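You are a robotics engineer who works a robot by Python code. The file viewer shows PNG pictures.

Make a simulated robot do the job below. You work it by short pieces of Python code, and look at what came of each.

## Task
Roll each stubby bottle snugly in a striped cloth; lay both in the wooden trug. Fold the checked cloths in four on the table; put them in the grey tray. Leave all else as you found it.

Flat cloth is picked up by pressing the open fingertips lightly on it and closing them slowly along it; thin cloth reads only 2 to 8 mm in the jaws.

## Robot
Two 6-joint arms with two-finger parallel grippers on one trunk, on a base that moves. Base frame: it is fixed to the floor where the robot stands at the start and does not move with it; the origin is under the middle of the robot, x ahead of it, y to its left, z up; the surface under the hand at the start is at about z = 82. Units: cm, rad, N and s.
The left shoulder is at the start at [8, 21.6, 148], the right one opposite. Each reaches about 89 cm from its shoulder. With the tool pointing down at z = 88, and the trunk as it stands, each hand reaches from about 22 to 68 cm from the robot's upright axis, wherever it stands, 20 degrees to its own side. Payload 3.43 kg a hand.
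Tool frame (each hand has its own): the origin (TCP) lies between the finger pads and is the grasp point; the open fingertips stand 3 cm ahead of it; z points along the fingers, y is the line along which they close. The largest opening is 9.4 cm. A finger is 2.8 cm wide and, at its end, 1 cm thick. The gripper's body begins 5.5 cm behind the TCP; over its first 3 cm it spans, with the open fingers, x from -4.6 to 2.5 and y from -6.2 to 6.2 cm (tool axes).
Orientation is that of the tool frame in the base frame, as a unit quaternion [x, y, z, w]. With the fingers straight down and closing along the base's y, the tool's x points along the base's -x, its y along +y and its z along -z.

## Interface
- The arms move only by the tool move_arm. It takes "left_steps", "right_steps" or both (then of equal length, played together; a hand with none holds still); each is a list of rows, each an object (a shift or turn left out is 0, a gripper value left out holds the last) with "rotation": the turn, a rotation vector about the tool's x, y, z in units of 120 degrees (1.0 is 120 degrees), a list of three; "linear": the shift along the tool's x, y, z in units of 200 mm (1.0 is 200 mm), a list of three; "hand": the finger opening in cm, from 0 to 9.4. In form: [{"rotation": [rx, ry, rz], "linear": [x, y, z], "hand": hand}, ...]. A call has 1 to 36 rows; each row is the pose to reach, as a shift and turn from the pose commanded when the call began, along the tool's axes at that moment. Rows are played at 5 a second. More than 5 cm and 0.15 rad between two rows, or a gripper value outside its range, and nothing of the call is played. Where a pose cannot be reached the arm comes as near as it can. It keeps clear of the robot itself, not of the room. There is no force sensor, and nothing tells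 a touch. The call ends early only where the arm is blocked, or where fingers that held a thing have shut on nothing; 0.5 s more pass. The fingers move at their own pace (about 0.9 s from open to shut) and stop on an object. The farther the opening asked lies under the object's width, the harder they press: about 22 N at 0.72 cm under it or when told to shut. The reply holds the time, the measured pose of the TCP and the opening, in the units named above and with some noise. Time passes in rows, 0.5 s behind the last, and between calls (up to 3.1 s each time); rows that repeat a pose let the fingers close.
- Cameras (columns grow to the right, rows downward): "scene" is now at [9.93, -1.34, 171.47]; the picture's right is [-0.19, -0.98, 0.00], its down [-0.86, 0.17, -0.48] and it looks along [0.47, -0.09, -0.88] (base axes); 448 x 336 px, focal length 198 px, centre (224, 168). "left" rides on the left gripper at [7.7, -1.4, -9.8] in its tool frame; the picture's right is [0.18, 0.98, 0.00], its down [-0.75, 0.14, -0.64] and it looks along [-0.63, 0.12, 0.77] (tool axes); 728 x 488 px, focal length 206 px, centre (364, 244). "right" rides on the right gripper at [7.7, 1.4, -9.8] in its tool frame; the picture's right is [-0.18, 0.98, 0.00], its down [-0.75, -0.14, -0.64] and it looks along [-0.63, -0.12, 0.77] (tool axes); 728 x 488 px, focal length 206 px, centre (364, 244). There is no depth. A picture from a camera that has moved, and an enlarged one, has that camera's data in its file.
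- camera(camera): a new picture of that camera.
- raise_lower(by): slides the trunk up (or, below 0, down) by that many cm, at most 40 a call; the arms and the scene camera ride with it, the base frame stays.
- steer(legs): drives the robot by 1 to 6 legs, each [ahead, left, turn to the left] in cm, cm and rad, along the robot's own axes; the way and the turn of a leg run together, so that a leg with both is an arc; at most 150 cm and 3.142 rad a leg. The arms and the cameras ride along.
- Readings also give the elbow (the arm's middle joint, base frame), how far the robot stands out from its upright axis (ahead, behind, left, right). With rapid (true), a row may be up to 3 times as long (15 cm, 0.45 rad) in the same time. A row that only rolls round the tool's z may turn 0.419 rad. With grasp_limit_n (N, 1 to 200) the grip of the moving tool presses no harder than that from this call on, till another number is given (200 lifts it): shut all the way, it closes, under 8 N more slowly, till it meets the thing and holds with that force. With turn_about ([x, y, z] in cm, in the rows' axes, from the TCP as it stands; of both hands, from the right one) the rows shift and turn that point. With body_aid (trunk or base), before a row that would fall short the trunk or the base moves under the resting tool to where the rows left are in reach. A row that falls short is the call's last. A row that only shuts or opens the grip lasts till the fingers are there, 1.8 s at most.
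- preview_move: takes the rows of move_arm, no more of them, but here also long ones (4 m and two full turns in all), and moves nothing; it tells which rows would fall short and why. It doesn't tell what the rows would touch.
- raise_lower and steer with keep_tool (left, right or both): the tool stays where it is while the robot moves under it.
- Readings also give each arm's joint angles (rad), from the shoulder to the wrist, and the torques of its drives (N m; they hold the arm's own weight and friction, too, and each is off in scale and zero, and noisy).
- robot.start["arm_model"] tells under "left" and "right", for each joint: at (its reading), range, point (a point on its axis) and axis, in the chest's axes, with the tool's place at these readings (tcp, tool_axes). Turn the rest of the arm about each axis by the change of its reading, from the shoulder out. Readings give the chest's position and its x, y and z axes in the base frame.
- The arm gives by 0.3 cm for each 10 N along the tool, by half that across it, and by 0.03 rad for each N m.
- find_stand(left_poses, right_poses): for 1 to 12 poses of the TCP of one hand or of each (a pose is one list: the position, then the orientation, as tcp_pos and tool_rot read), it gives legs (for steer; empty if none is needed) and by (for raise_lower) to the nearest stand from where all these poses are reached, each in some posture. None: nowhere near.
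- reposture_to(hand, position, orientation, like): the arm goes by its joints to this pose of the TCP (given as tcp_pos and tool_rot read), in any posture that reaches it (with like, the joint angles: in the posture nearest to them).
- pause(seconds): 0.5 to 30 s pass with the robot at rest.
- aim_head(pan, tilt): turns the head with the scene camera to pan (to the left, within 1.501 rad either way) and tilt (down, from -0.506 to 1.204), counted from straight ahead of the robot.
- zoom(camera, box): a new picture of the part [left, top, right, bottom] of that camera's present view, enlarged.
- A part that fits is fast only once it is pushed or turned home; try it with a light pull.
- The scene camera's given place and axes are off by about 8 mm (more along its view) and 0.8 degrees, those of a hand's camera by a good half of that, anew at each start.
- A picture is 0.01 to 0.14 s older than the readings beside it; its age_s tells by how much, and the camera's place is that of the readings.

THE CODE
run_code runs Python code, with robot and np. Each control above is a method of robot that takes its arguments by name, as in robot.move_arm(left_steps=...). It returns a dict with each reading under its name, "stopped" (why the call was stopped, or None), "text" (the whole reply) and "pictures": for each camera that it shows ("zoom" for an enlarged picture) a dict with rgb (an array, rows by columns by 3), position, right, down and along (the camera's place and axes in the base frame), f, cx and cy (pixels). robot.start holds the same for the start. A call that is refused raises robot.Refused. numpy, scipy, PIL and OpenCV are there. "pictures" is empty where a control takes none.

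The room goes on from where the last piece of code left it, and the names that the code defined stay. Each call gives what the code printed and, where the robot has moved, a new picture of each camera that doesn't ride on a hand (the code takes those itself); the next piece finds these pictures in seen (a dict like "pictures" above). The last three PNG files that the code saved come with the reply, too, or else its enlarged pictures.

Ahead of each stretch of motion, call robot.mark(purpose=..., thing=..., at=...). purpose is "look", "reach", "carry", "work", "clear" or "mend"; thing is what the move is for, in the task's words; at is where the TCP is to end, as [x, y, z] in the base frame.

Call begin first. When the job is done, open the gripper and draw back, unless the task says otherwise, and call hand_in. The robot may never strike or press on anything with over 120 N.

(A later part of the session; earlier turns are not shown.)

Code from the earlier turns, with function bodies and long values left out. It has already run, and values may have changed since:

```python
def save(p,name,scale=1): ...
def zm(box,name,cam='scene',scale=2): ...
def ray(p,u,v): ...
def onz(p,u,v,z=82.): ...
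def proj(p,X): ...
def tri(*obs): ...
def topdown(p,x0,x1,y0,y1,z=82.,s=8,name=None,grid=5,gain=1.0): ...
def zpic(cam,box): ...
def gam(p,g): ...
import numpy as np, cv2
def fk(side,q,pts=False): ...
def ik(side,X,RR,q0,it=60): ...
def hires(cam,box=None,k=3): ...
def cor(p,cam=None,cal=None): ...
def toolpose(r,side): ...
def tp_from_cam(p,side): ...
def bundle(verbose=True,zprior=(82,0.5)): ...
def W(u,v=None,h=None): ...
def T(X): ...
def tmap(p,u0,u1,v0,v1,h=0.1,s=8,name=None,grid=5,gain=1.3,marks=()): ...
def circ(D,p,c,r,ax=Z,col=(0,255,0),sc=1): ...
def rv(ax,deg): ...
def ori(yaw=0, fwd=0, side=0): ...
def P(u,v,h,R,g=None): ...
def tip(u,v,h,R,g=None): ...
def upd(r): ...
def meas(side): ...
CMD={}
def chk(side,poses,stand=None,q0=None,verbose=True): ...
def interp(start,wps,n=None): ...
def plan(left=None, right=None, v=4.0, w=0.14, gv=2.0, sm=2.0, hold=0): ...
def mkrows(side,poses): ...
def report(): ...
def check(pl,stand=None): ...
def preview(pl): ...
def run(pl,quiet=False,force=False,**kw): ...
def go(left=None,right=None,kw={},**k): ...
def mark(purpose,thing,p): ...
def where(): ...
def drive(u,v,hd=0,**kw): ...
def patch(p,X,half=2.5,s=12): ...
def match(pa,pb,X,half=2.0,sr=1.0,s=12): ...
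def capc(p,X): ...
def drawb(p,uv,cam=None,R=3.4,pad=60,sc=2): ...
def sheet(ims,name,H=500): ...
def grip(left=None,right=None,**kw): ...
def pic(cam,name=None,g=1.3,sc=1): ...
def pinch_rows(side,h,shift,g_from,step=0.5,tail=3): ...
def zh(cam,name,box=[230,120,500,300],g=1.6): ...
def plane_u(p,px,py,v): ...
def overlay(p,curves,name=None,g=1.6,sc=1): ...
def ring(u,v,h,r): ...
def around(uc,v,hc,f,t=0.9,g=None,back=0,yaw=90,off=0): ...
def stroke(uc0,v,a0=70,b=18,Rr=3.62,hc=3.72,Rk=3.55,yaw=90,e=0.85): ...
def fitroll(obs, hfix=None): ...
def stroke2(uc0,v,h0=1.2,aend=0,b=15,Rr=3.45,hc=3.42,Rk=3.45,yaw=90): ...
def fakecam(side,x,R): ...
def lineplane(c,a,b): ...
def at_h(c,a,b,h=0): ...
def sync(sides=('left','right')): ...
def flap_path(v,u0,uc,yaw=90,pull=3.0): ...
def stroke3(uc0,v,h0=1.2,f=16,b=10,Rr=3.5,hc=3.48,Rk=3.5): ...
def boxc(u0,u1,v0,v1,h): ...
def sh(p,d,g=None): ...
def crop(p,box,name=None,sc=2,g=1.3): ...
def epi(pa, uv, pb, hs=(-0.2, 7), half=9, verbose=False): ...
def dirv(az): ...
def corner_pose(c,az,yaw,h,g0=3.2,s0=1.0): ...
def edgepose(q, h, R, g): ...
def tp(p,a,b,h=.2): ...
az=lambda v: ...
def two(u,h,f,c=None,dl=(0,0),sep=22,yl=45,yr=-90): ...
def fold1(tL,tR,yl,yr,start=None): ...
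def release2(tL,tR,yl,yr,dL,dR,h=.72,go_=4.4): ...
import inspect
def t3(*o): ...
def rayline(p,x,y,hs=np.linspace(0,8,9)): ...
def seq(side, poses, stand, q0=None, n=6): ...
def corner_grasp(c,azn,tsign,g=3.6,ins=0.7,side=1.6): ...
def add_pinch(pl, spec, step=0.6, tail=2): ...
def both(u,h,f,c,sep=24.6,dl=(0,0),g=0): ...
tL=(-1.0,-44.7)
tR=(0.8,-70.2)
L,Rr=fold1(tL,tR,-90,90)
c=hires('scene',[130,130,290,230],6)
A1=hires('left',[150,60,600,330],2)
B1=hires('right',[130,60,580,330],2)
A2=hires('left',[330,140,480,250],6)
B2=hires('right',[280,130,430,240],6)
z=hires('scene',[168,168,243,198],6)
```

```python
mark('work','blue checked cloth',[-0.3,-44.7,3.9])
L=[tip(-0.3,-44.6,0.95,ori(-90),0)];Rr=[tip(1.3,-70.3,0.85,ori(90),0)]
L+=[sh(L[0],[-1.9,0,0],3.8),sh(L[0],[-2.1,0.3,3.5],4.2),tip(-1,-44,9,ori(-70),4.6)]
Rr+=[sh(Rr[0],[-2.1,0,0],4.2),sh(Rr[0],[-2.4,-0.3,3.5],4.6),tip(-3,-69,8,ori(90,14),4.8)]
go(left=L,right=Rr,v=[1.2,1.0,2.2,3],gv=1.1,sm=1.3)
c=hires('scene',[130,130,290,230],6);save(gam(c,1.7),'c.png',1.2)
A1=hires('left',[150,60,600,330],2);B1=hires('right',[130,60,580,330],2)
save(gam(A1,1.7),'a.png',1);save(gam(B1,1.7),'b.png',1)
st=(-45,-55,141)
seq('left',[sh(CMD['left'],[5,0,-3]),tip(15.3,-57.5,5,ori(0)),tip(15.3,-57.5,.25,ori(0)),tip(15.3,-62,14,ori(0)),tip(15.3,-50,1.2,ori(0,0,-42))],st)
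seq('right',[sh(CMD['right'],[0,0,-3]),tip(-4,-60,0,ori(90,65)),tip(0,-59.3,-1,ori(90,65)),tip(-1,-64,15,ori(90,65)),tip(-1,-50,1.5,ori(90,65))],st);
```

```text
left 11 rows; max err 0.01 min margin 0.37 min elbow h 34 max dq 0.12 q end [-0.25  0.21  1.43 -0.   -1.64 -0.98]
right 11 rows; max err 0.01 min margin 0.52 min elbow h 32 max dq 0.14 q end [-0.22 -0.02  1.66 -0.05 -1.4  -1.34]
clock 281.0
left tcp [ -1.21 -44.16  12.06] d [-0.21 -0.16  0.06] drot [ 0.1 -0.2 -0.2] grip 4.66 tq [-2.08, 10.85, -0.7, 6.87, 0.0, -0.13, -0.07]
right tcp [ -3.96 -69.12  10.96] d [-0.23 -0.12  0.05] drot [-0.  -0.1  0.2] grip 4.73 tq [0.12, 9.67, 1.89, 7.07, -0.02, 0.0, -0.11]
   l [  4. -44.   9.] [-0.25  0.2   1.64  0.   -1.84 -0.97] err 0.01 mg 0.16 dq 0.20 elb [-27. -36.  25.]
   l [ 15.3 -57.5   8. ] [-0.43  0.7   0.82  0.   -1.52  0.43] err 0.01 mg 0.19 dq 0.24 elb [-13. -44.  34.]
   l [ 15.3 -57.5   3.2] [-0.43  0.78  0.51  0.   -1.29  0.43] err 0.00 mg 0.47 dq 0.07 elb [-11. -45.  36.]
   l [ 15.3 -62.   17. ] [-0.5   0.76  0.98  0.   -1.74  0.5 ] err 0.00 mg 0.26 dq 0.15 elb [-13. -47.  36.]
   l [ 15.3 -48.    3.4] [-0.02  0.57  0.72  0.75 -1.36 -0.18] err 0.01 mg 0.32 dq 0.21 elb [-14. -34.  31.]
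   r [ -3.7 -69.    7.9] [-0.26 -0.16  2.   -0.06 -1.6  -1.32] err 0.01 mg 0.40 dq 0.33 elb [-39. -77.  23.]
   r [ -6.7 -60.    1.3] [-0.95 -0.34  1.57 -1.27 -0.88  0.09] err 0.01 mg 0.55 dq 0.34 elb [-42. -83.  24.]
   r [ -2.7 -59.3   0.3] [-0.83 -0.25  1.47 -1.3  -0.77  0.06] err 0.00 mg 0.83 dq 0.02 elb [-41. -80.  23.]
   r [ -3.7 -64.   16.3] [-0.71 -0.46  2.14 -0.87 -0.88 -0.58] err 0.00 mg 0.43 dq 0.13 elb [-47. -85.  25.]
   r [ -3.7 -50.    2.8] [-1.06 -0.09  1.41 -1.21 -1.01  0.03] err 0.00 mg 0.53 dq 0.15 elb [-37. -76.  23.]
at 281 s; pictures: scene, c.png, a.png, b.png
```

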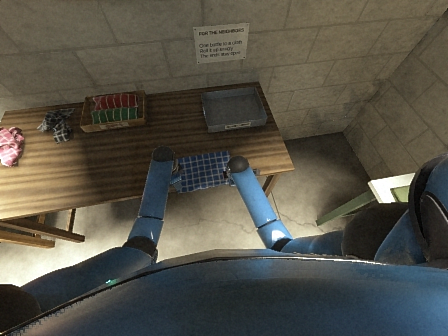

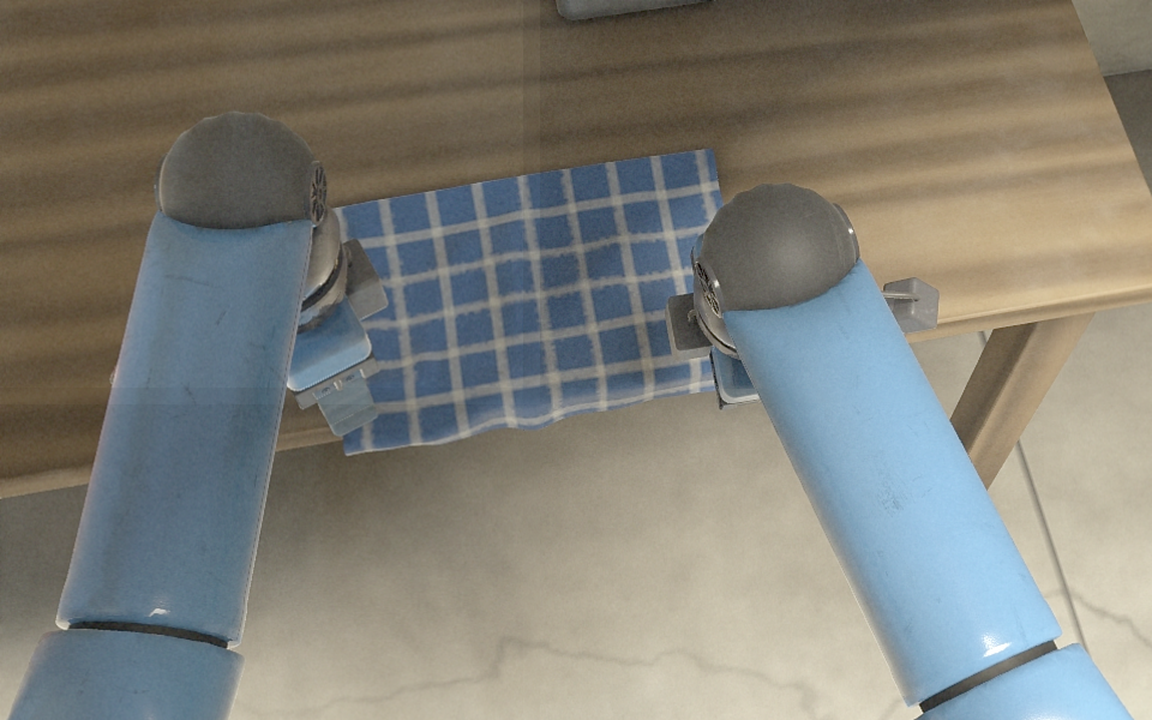

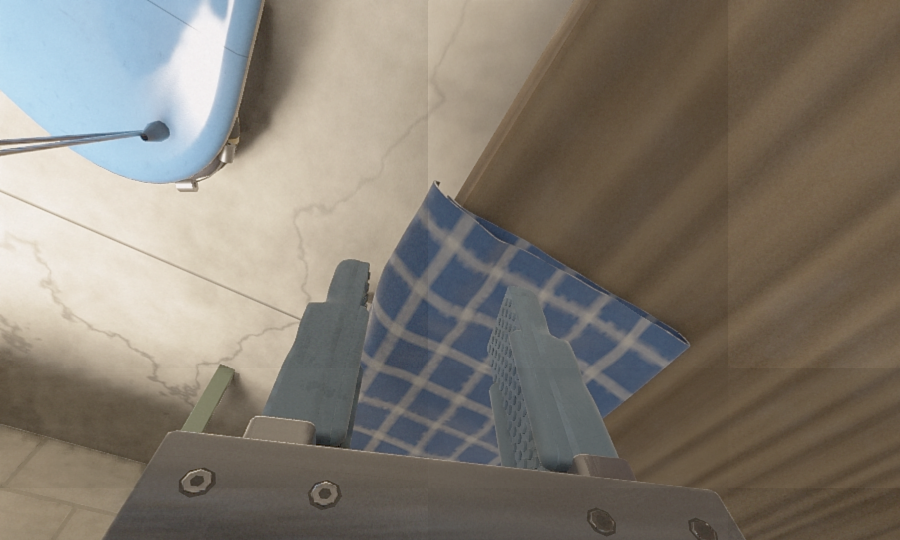

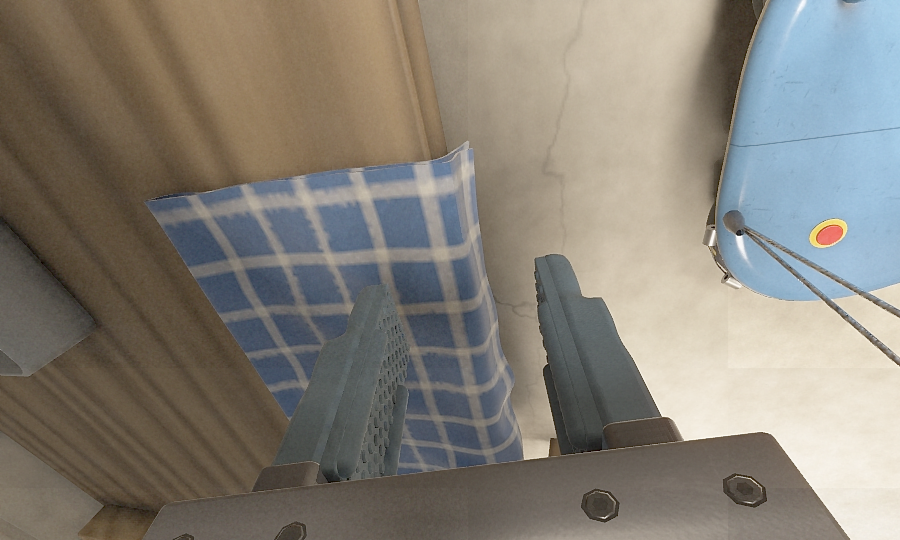

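```python
mark('reach','blue checked cloth',[4,-44,12])
r=robot.raise_lower(by=-9.3,keep_tool='both');upd(r);sync();print(r['stopped'])
drive(-45,-55)
report()
c=hires('scene',[130,120,300,240],6);save(gam(c,1.7),'c.png',1.0)
tmap(c,-6,22,-78,-38,0.5,24,'a.png',grid=2,gain=1.7);
```

```text
None
stopped None now [-44.72 -54.98 141.16  -0.05] [55.0, 39.0, 34.0, 37.0]
left tcp [  4.81 -44.07  12.06] d [-0.04  0.04 -0.07] drot [0. 0. 0.] grip 4.66 tq [-2.06, 11.44, -0.67, 6.92, -0.02, -0.15, 0.01]
right tcp [  1.96 -69.05  10.87] d [-0.04  0.   -0.07] drot [0. 0. 0.] grip 4.73 tq [0.01, 9.81, 1.86, 7.17, -0.07, -0.02, -0.07]
at 285 s; pictures: scene, c.png, a.png
```

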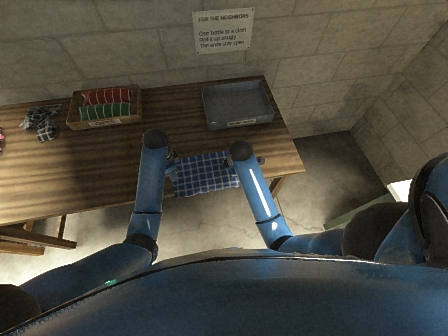

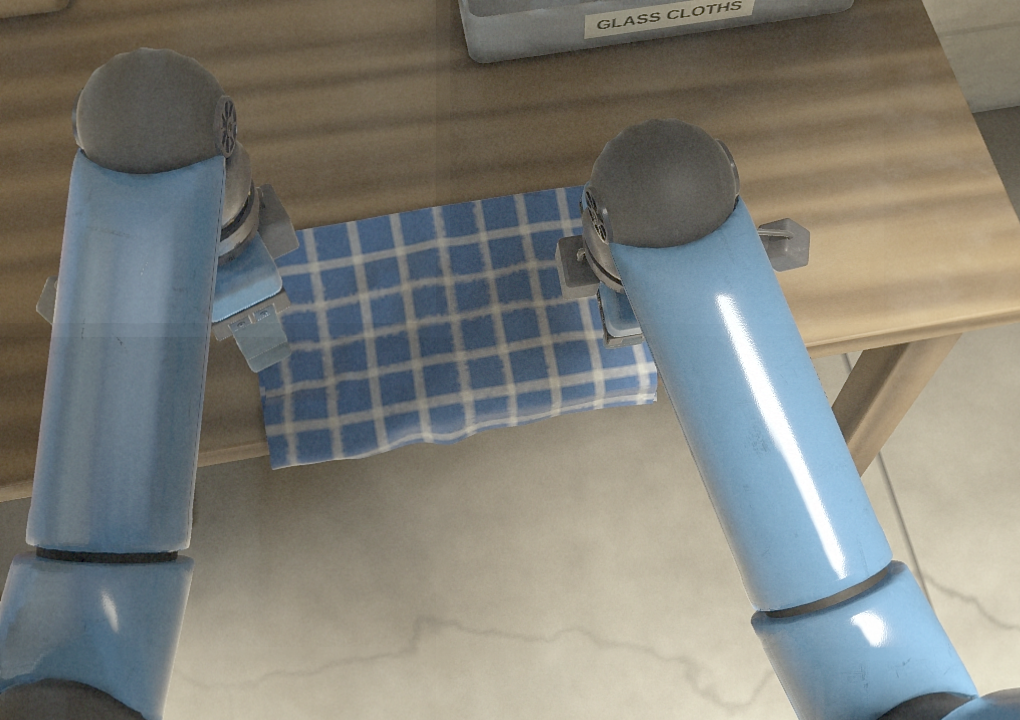

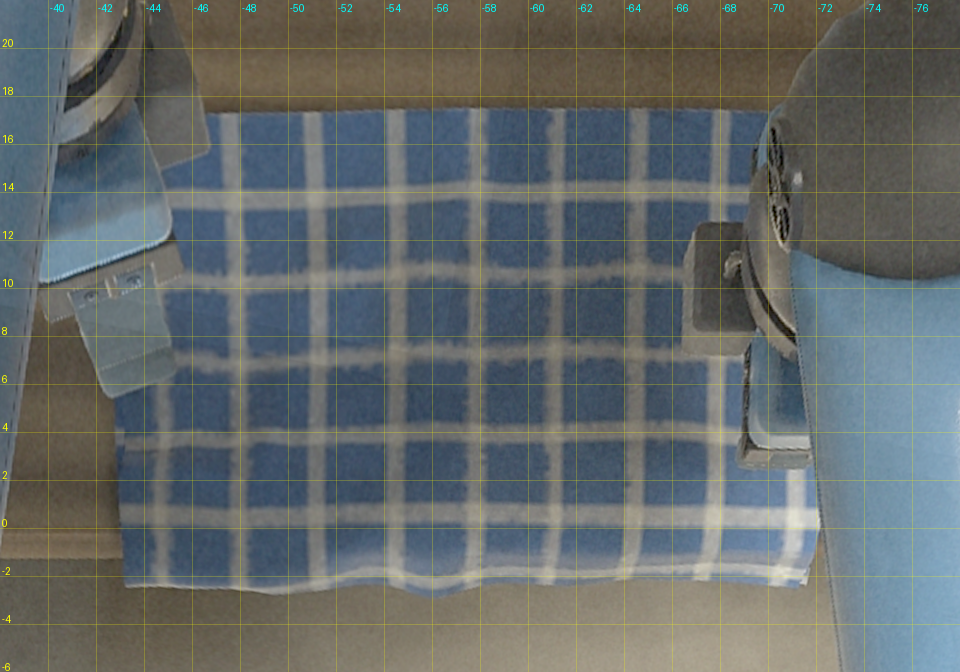

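```python
def low(u,v,h,f,g,yaw=90,gc=None):
    # pose given by the tip of the lower pad, jaws g wide
    R=ori(yaw,f);y=R[:,1]*np.sign(R[2,1]);p=np.array([u,v,h])+y*g/2
    return tip(*p,R,g if gc is None else gc)
mark('reach','blue checked cloth',[-5.9,-59.2,-0.2])
pl=plan(left=[tip(10,-51,7.5,ori(-35),5),tip(15.2,-57.5,4.5,ori(0),5),tip(15.2,-57.5,2.6,ori(0),5)],
        right=[tip(-2.5,-64,6.5,ori(90,42),4.6),low(-5.5,-60,-.5,64,4.6),low(-4.2,-59.2,-3.4,68,4.6)],v=[3,3,1.8])
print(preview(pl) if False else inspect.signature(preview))
run(pl)
A1=hires('left',[150,0,600,330],2);B1=hires('right',[130,60,580,330],2.5)
save(gam(A1,1.7),'a.png',1);save(gam(B1,1.7),'b.png',1)
c=hires('scene',[130,120,300,240],6);save(gam(c,1.7),'c.png',1.0)
```

```text
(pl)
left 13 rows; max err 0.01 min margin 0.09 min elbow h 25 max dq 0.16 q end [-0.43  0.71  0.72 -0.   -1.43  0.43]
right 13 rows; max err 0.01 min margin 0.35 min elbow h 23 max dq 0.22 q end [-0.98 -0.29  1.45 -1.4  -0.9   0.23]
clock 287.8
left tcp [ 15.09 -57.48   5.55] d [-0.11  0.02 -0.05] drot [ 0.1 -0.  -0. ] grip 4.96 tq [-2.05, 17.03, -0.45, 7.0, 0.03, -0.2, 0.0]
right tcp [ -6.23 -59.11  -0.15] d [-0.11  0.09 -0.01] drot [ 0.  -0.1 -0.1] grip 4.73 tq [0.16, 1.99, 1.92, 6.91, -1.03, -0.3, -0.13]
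at 288 s; pictures: scene, a.png, b.png, c.png
```

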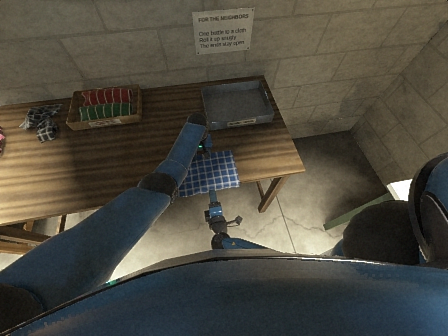

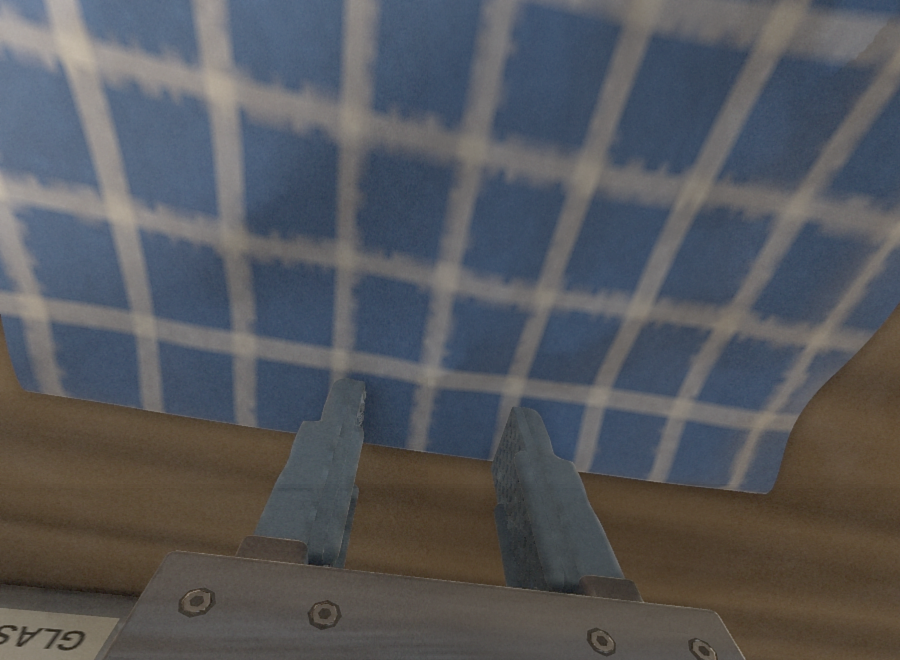

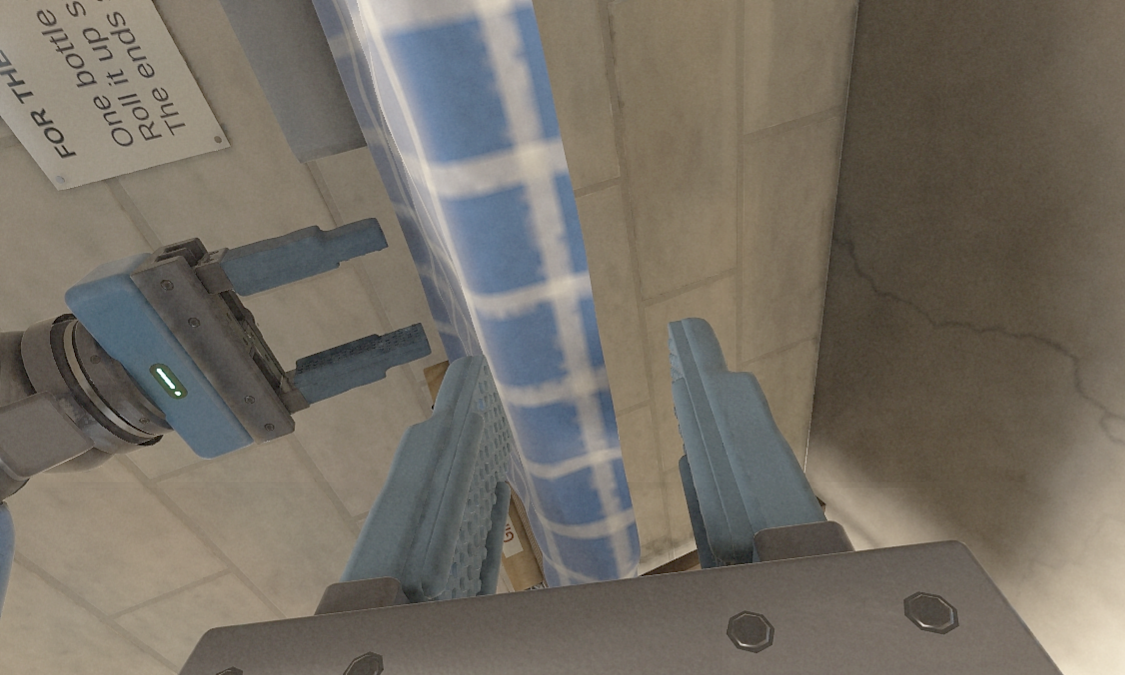

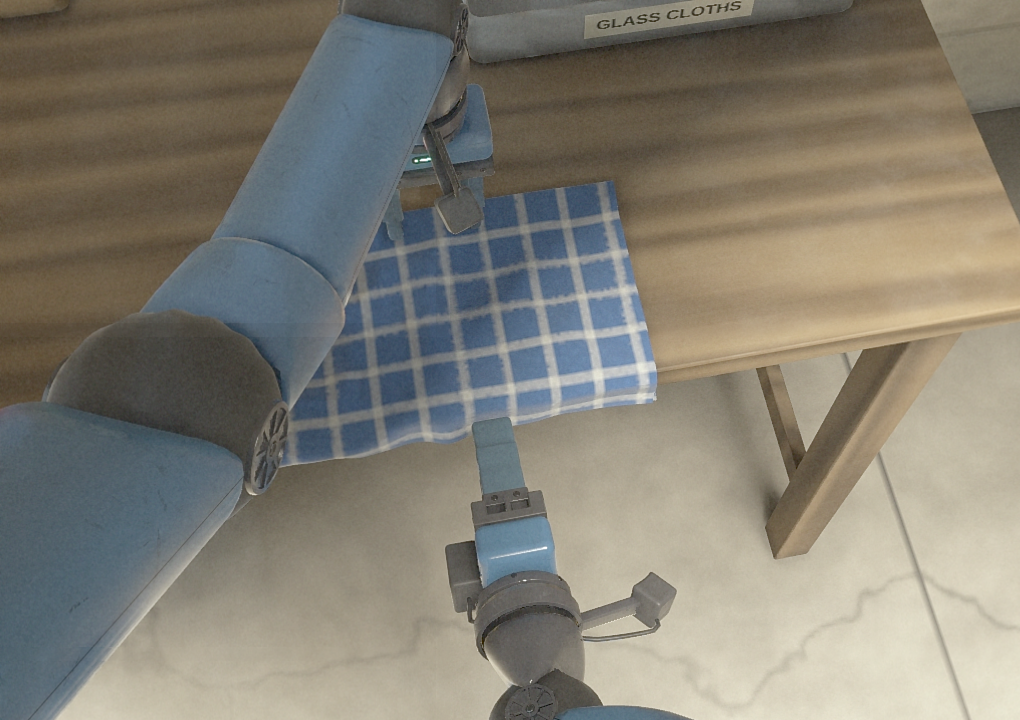

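```python
def onv(p,x,y,v):
    o,d=ray(cor(p),x,y);o2=T(o);d2=T(o+d)-o2;return o2+d2*(v-o2[1])/d2[1]
for (x,y),v in (((567,152),-64.3),((590,280),-61.0),((606,378),-57.7),((620,452),-54.4)):
    print(onv(B1,x,y,v).round(2))
print('cam',T(cor(B1)['position']))
overlay(B1,[[(0.2,v,0) for v in np.linspace(-68,-40,10)],[(0.2,v,-2) for v in np.linspace(-68,-40,10)],[(-1.2,v,-2.1) for v in np.linspace(-68,-40,10)],[(-.3,-59.2,-3.4)]],'b.png',1.7)
tmap(A1,4,20,-68,-47,0.6,36,'a.png',grid=2,gain=1.7);
```

```text
[ -3.08 -64.3   -2.14]
[ -2.01 -61.    -2.49]
[ -1.77 -57.7   -2.5 ]
[ -1.56 -54.4   -2.58]
cam [-15.4  -66.29   2.03]
at 288 s; pictures: b.png, a.png
```

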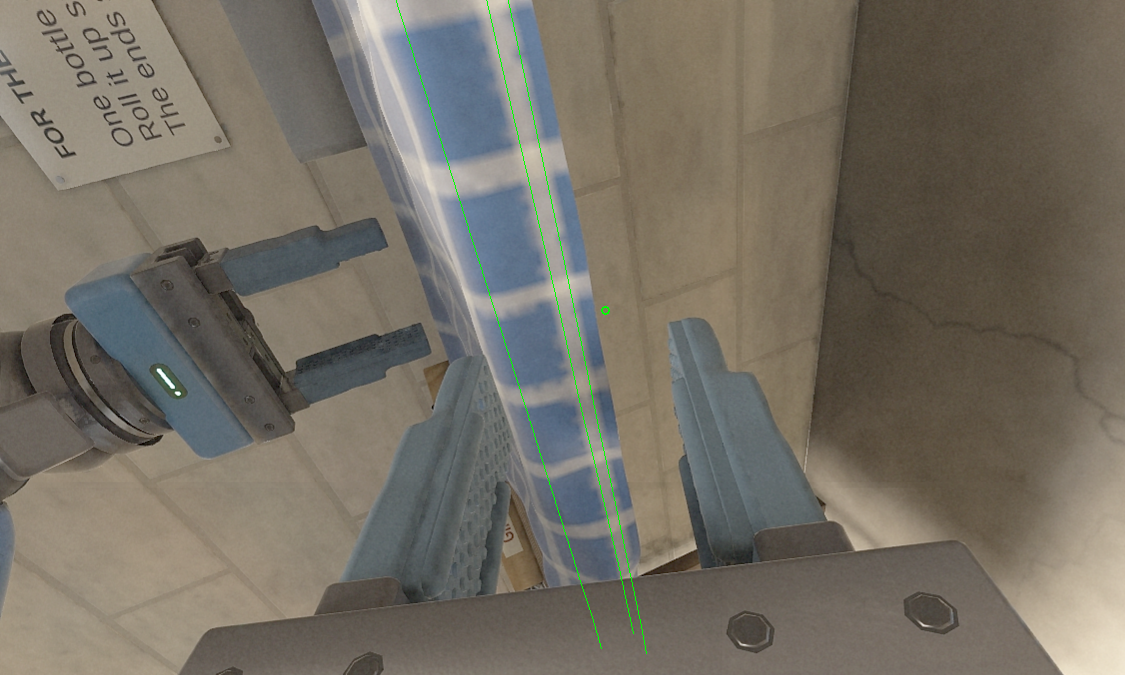

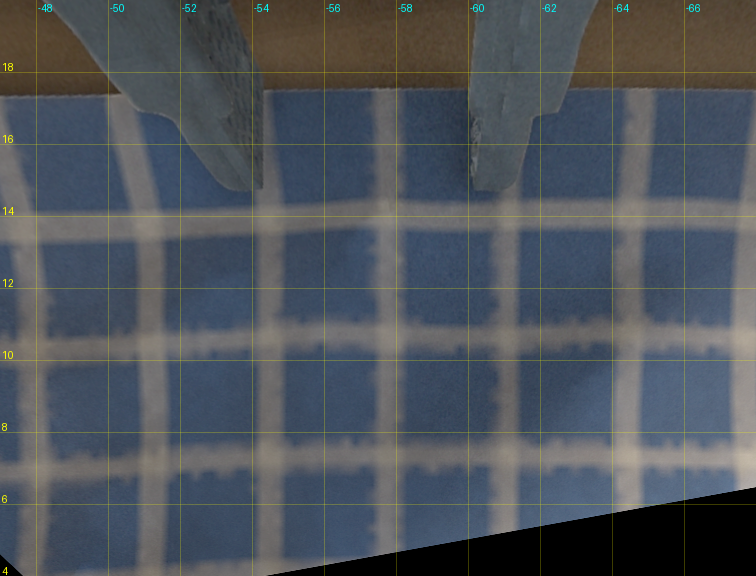

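```python
def scoop(v,f=68,hb=-4.0,gB=5.8):
    return [low(-2,v,hb,f,gB),low(.7,v,hb,f,gB),low(-.1,v,-2.7,f,4.7),low(-.55,v,-1.2,f,3.3),low(-.6,v,.05,f,2.1),low(-.6,v,.15,f,.6,gc=0)]
mark('reach','blue checked cloth',[-3.3,-59.2,1.5])
Rr=scoop(-59.2)
L=[None,None,None,None,tip(15.4,-57.6,1.5,ori(0),5),tip(15.4,-57.6,.33,ori(0),5)]
pl=plan(left=L,right=Rr,v=[1.6,1.3,.9,.9,.9,.8],gv=1.0,sm=1.0)
add_pinch(pl,{'left':(3.3,[0,0,0],5.0)},step=.7)
run(pl,grasp_limit_n=16)
A1=hires('left',[150,0,600,330],2);B1=hires('right',[230,100,500,300],4)
save(gam(A1,1.7),'a.png',1);save(gam(B1,1.7),'b.png',1)
c=hires('scene',[160,130,260,210],6);save(gam(c,1.7),'c.png',1.6)
```

```text
left 21 rows; max err 0.00 min margin 0.46 min elbow h 35 max dq 0.06 q end [-0.43  0.78  0.5   0.   -1.28  0.43]
right 21 rows; max err 0.01 min margin 0.88 min elbow h 23 max dq 0.06 q end [-0.87 -0.26  1.49 -1.36 -0.81  0.12]
clock 293.9
left tcp [ 15.32 -57.61   3.54] d [-0.08 -0.01  0.24] drot [-0.1 -0.2 -0.3] grip 0.51 tq [-2.49, 15.94, -0.41, 5.51, 0.16, -0.03, 0.07]
right tcp [ -3.42 -59.15   1.51] d [-0.16  0.05 -0.04] drot [-0.  -0.3 -0. ] grip 1.29 tq [-0.01, 3.1, 1.8, 6.92, -1.07, -0.28, -0.08]
at 294 s; pictures: scene, a.png, b.png, c.png
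```

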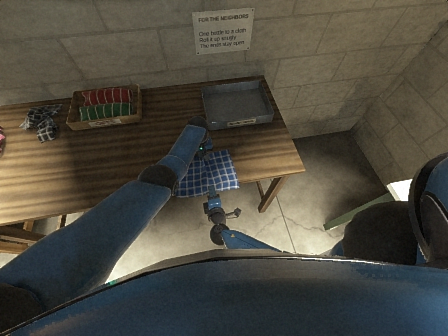

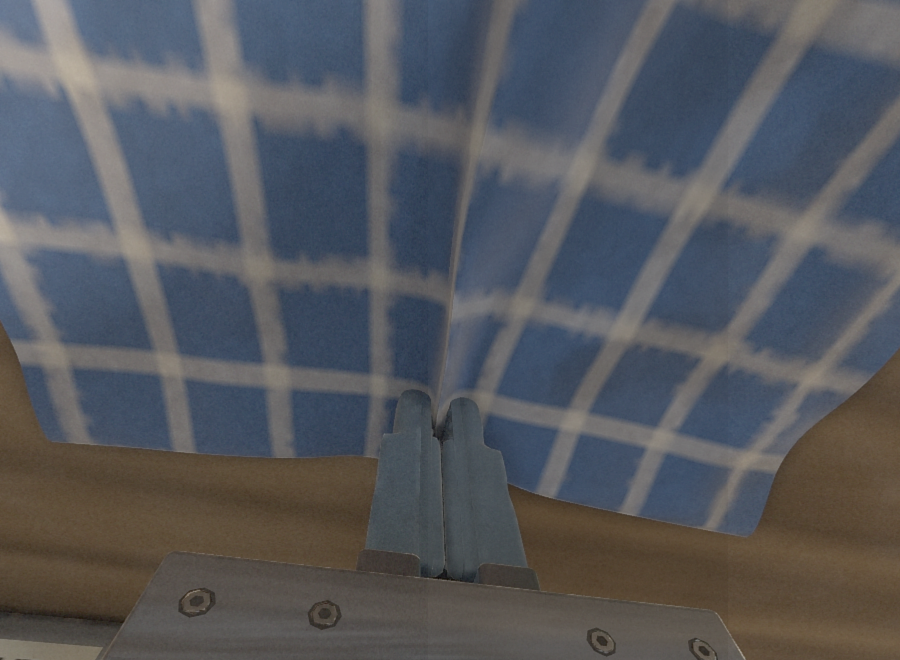

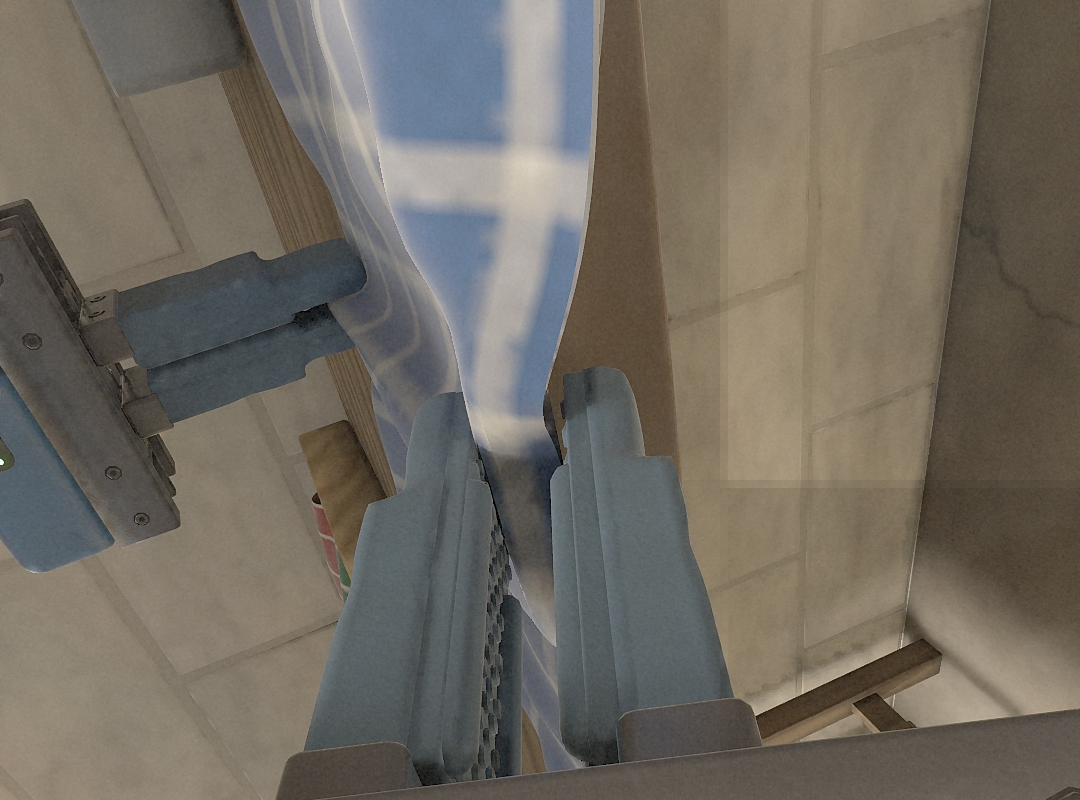

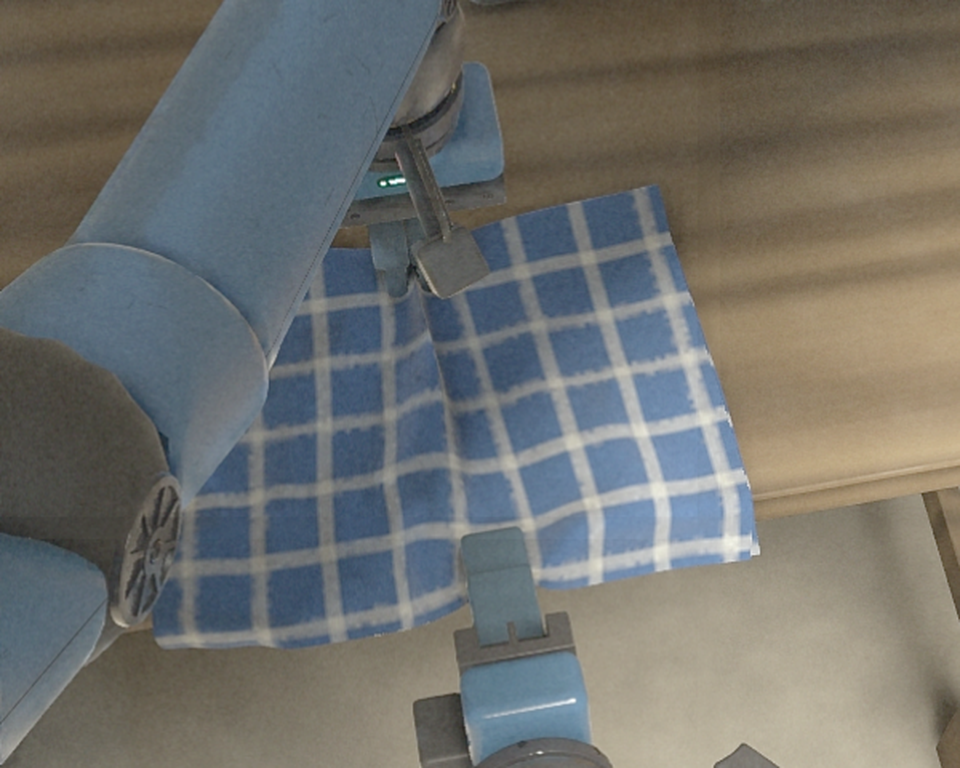

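```python
mark('work','blue checked cloth',[15,-58,8.5])
go(left=[tip(15.4,-57.8,4.8,ori(0),0)],right=[low(-1.3,-59.4,6.0,68,.6,gc=0)],v=1.5)
B1=hires('right',[200,0,560,330],3);save(gam(B1,1.7),'b.png',1)
c=hires('scene',[160,130,260,210],6);save(gam(c,1.7),'c.png',1.6)
```

```text
left 6 rows; max err 0.01 min margin 0.48 min elbow h 34 max dq 0.08 q end [-0.44  0.71  0.79  0.   -1.5   0.44]
right 6 rows; max err 0.00 min margin 0.81 min elbow h 24 max dq 0.06 q end [-0.89 -0.34  1.74 -1.21 -0.87 -0.1 ]
clock 295.6
left tcp [ 15.19 -57.75   7.79] d [-0.21  0.05 -0.01] drot [-0.1  0.1 -0.3] grip 0.51 tq [-1.24, 19.18, -0.93, 7.72, -0.3, 0.4, 0.05]
right tcp [ -4.01 -59.35   7.39] d [-0.05  0.05 -0.01] drot [-0.  -0.3 -0. ] grip 1.29 tq [-0.69, 0.72, 1.78, 7.46, -0.93, -0.21, -0.13]
at 296 s; pictures: scene, b.png, c.png
```

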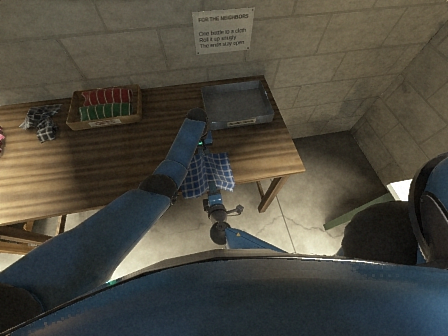

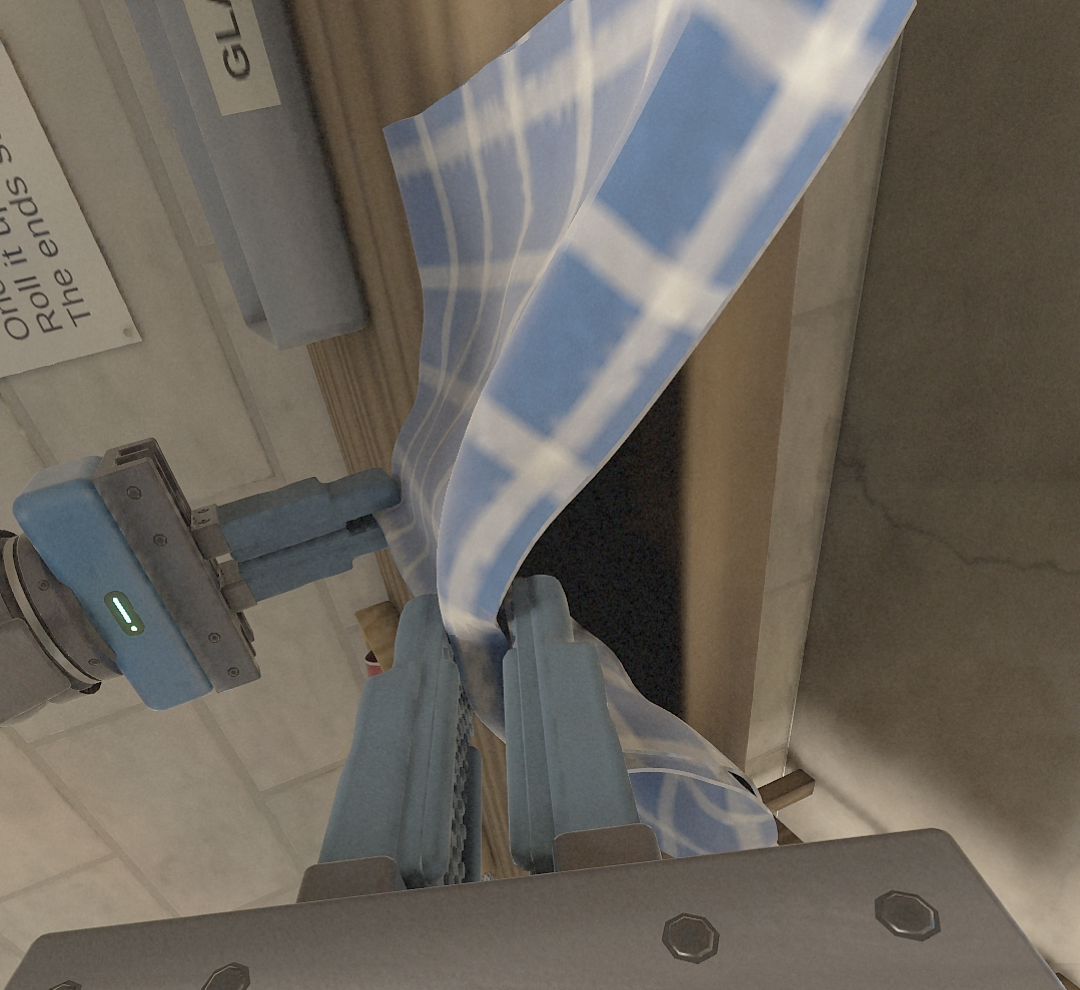

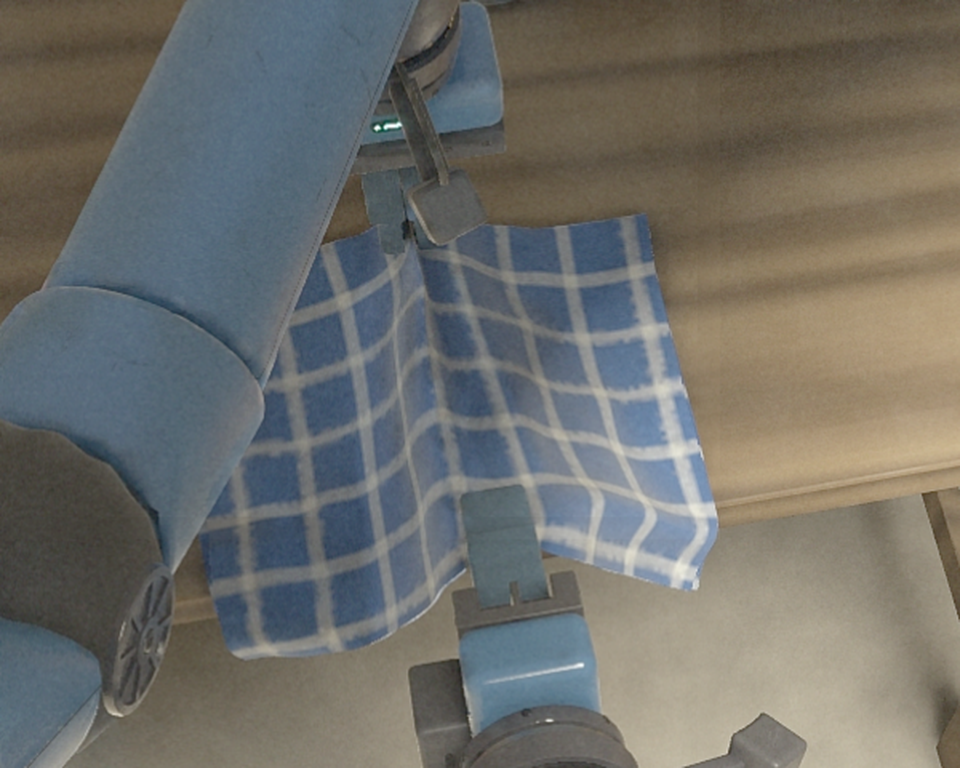

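```python
def ridge(v,h,side=0,uF=15.4,uN=-1.3,dv=-1.6,dh=2.0,f=68):
    return tip(uF,v,h,ori(0,0,side),0),low(uN,v+dv,h+dh,f,.6,gc=0)
w=[ridge(-61,10.5),ridge(-62.8,13.6),ridge(-57.5,13.2,-8),ridge(-52.5,10.6,-22),ridge(-48.8,6.2,-38,dv=-.8,dh=1.4),ridge(-46.3,1.9,-48,uN=-1.1,dv=.2,dh=0.1)]
pl=plan(left=[x[0] for x in w],right=[x[1] for x in w],v=[2.2,2,2.2,2.2,2.2,1.8],w=.12)
check(pl);r=preview(pl)
```

```text
left 20 rows; max err 0.00 min margin 0.26 min elbow h 29 max dq 0.12 q end [ 0.09  0.61  0.61  0.85 -1.4  -0.32]
right 20 rows; max err 0.01 min margin 0.45 min elbow h 23 max dq 0.09 q end [-1.14  0.01  1.29 -1.28 -1.07  0.11]
right hand would fall short: row 15, 16, 17, 18, 19, 20 (row 15: the arm would meet the robot's body; short by 0.5 cm and 0.0 rad; no clear posture reaches the last pose from here; it does with the base 0.0 cm ahead and 10.0 to the left; it does with the tool turned by [0.052, 0.192, 0.175] rad about the base axes; with body_aid the robot looks for a place from which the rows are in reach)
at 296 s; pictures: scene
```

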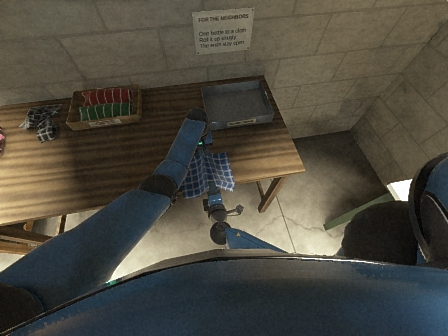

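```python
def low(u,v,h,f,g,yaw=90,gc=None,hd=0):
    R=rv([0,0,1],hd)@ori(yaw,f);y=R[:,1]*np.sign(R[2,1]);p=np.array([u,v,h])+y*g/2
    return tip(*p,R,g if gc is None else gc)
def ridge(v,h,side=0,uF=15.4,uN=-1.3,dv=-1.6,dh=2.0,f=68,hd=0):
    return tip(uF,v,h,ori(0,0,side),0),low(uN,v+dv,h+dh,f,.6,gc=0,hd=hd)
w=[ridge(-61,10.5),ridge(-63.2,13.6,f=66),ridge(-58,13.2,-8,f=64,hd=3),ridge(-53,10.6,-22,f=62,hd=7),ridge(-49.3,6.2,-38,dv=-.8,dh=1.4,f=60,hd=11),ridge(-46.9,1.9,-48,uN=-1.1,dv=.2,dh=0.1,f=58,hd=14)]
pl=plan(left=[x[0] for x in w],right=[x[1] for x in w],v=[2.2,2,2.2,2.2,2.2,1.8],w=.12)
check(pl);r=preview(pl)
pl2=plan(right=[w[-1][1],low(-5,-48,2.3,54,2.2,hd=16)],v=4);preview(pl2)
```

```text
left 20 rows; max err 0.00 min margin 0.26 min elbow h 29 max dq 0.12 q end [ 0.08  0.61  0.61  0.85 -1.4  -0.31]
right 20 rows; max err 0.00 min margin 0.42 min elbow h 23 max dq 0.10 q end [-0.99 -0.12  1.55 -0.92 -0.8  -0.37]
every row is in reach
every row is in reach
at 296 s; pictures: scene
```

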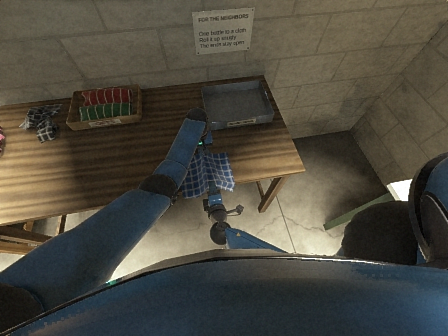

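```python
mark('work','blue checked cloth',[15.4,-44.7,3.9])
run(pl)
A1=hires('left',[0,0,600,330],1.6);save(gam(A1,1.7),'a.png',1)
B1=hires('right',[200,0,560,330],3);save(gam(B1,1.7),'b.png',1)
c=hires('scene',[150,130,250,210],6);save(gam(c,1.7),'c.png',1.6)
```

```text
left 20 rows; max err 0.00 min margin 0.26 min elbow h 29 max dq 0.12 q end [ 0.08  0.61  0.61  0.85 -1.4  -0.31]
right 20 rows; max err 0.00 min margin 0.42 min elbow h 23 max dq 0.10 q end [-0.99 -0.12  1.55 -0.92 -0.8  -0.37]
clock 299.9
left tcp [ 15.27 -44.6    3.93] d [-0.13  0.07  0.02] drot [ 0.4 -0.2 -0.1] grip 0.48 tq [-1.55, 16.44, -0.12, 7.21, 0.89, -0.16, 0.01]
right tcp [ -3.54 -47.25   3.82] d [-0.13  0.03 -0.02] drot [ 0.2 -0.4 -0. ] grip 1.29 tq [0.14, 7.07, 1.88, 7.67, -0.71, 0.17, -0.13]
at 300 s; pictures: scene, a.png, b.png, c.png
```

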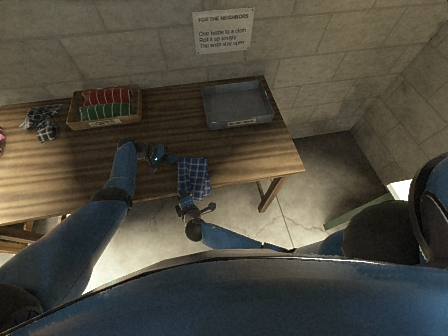

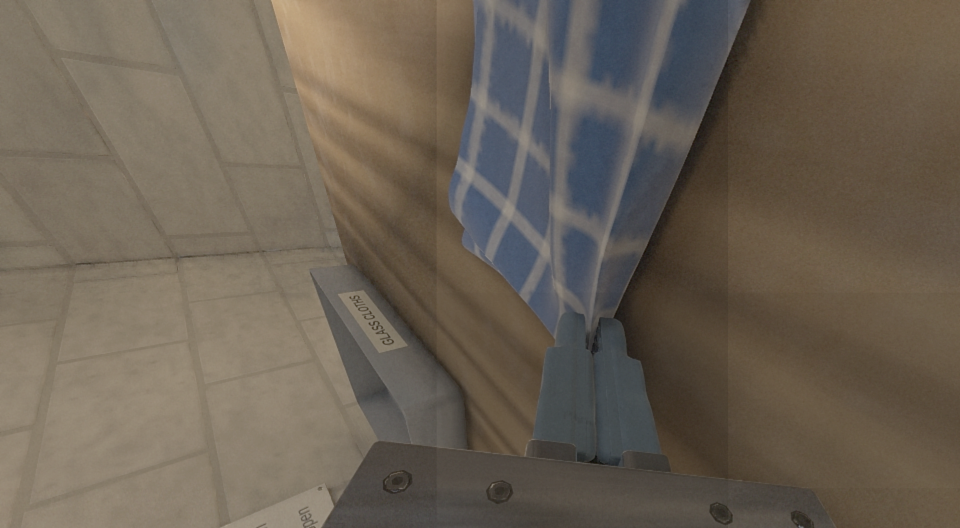

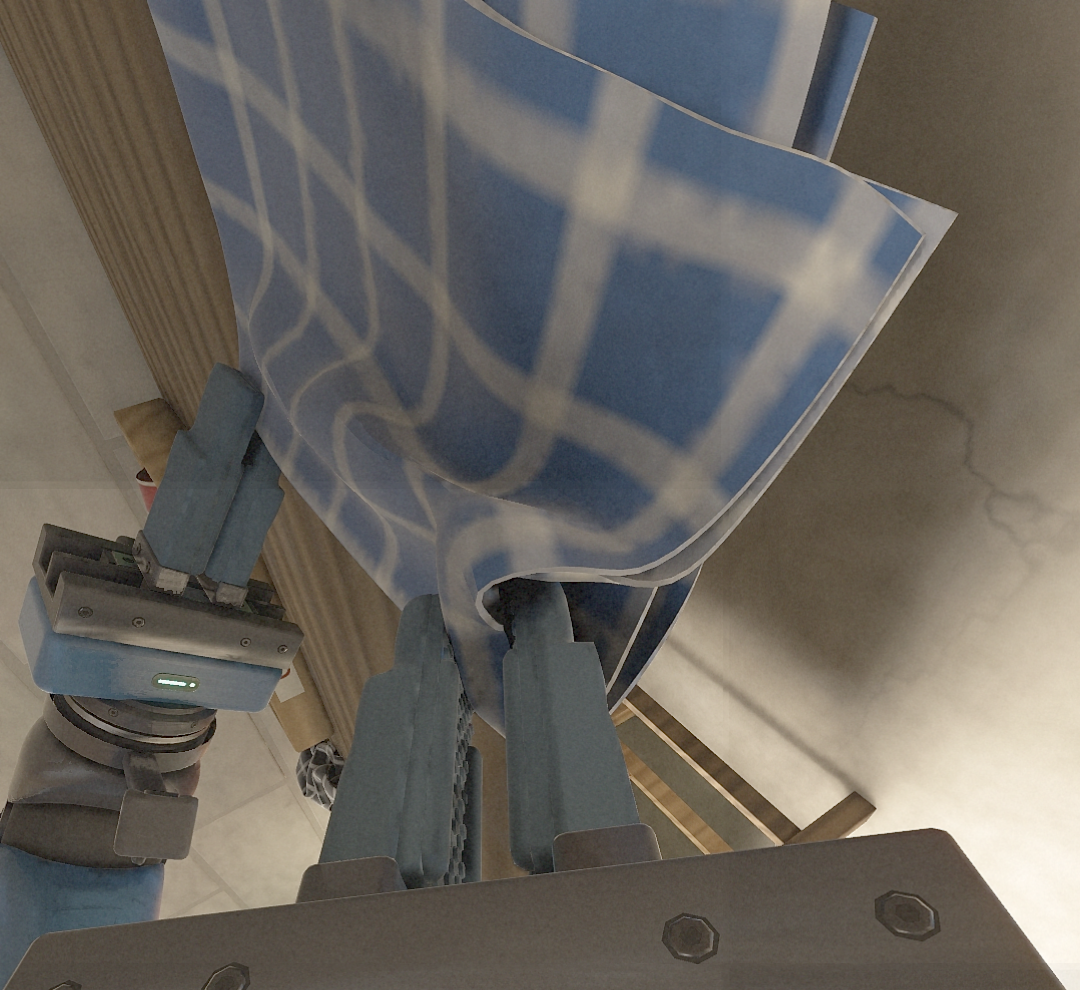

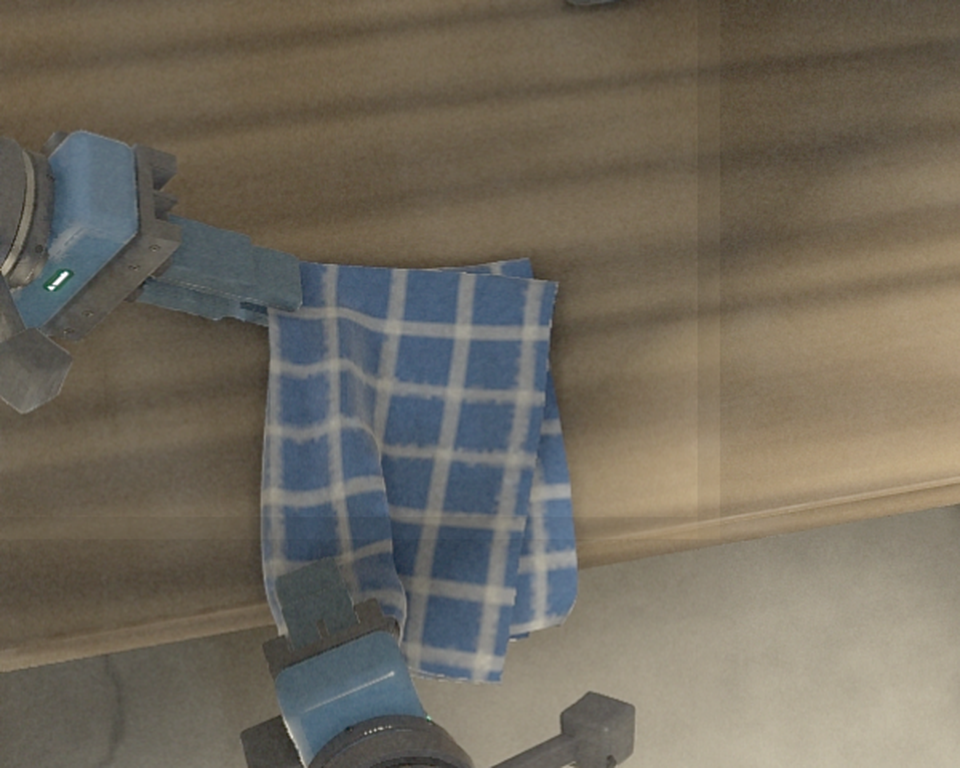

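```python
def ridge2(v,h,side=0,uF=15.4,uN=-1.3,dv=0,dh=1.1,f=62,hd=0,yaw=90):
    return tip(uF,v,h,ori(0,0,side),0),tip(uN,v+dv,h+dh,rv([0,0,1],hd)@ori(yaw,f),0)
w=[ridge2(-49.5,6.5,-36,dv=-.5,dh=1.3,f=60,hd=11,yaw=66),ridge2(-53.5,11,-20,dv=-.6,f=62,hd=7,yaw=40),ridge2(-59.5,14,0,dv=-.6,f=66,hd=2,yaw=8),
   ridge2(-59,14.1,0,dv=-.6,f=66,hd=2,yaw=5),
   ridge2(-55.5,12.6,-10,dv=-.6,f=65,hd=5,yaw=10),ridge2(-51.7,10,-22,dv=-.4,f=63,hd=8,yaw=24),ridge2(-48.5,5.9,-38,dv=0,dh=1.0,f=60,hd=11,yaw=52),ridge2(-46.6,1.8,-48,uN=-1.0,dv=.1,dh=0.1,f=58,hd=14,yaw=84)]
pl=plan(left=[x[0] for x in w],right=[x[1] for x in w],v=[2.2,2.2,2.2,.4,2,2.2,2.2,1.8],w=.135)
check(pl);preview(pl)
```

```text
left 28 rows; max err 0.00 min margin 0.22 min elbow h 29 max dq 0.13 q end [ 0.08  0.62  0.6   0.85 -1.39 -0.32]
right 28 rows; max err 0.01 min margin 0.48 min elbow h 23 max dq 0.13 q end [-0.99 -0.12  1.53 -0.93 -0.8  -0.25]
every row is in reach
at 300 s; pictures: scene
```

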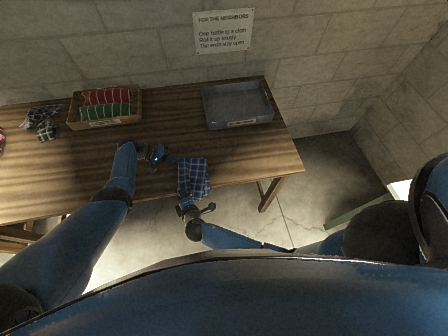

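```python
mark('mend','blue checked cloth',[15.4,-59.3,17])
go(left=[x[0] for x in w[:3]],right=[x[1] for x in w[:3]],v=2.2,w=.135)
B1=hires('right',[100,0,600,330],2);save(gam(B1,1.7),'b.png',1)
A1=hires('left',[150,0,600,330],2);save(gam(A1,1.7),'a.png',1)
c=hires('scene',[150,120,250,210],6);save(gam(c,1.7),'c.png',1.6)
```

```text
left 14 rows; max err 0.01 min margin 0.23 min elbow h 29 max dq 0.13 q end [-0.46  0.72  1.06  0.   -1.78  0.46]
right 14 rows; max err 0.01 min margin 0.48 min elbow h 23 max dq 0.13 q end [-0.84 -0.4   2.09 -0.94 -0.95  0.94]
clock 303.2
left tcp [ 15.13 -59.45  17.01] d [-0.27  0.05  0.01] drot [-0.3  0.3  0.2] grip 0.48 tq [-0.77, 19.07, -0.83, 8.28, -0.49, 0.53, 0.12]
right tcp [ -4.1  -60.25  16.35] d [-0.06 -0.05  0.03] drot [ 0.2 -0.2  0.1] grip 1.26 tq [-0.34, -0.07, 1.98, 7.6, -0.85, 0.01, -0.01]
at 304 s; pictures: scene, b.png, a.png, c.png
```

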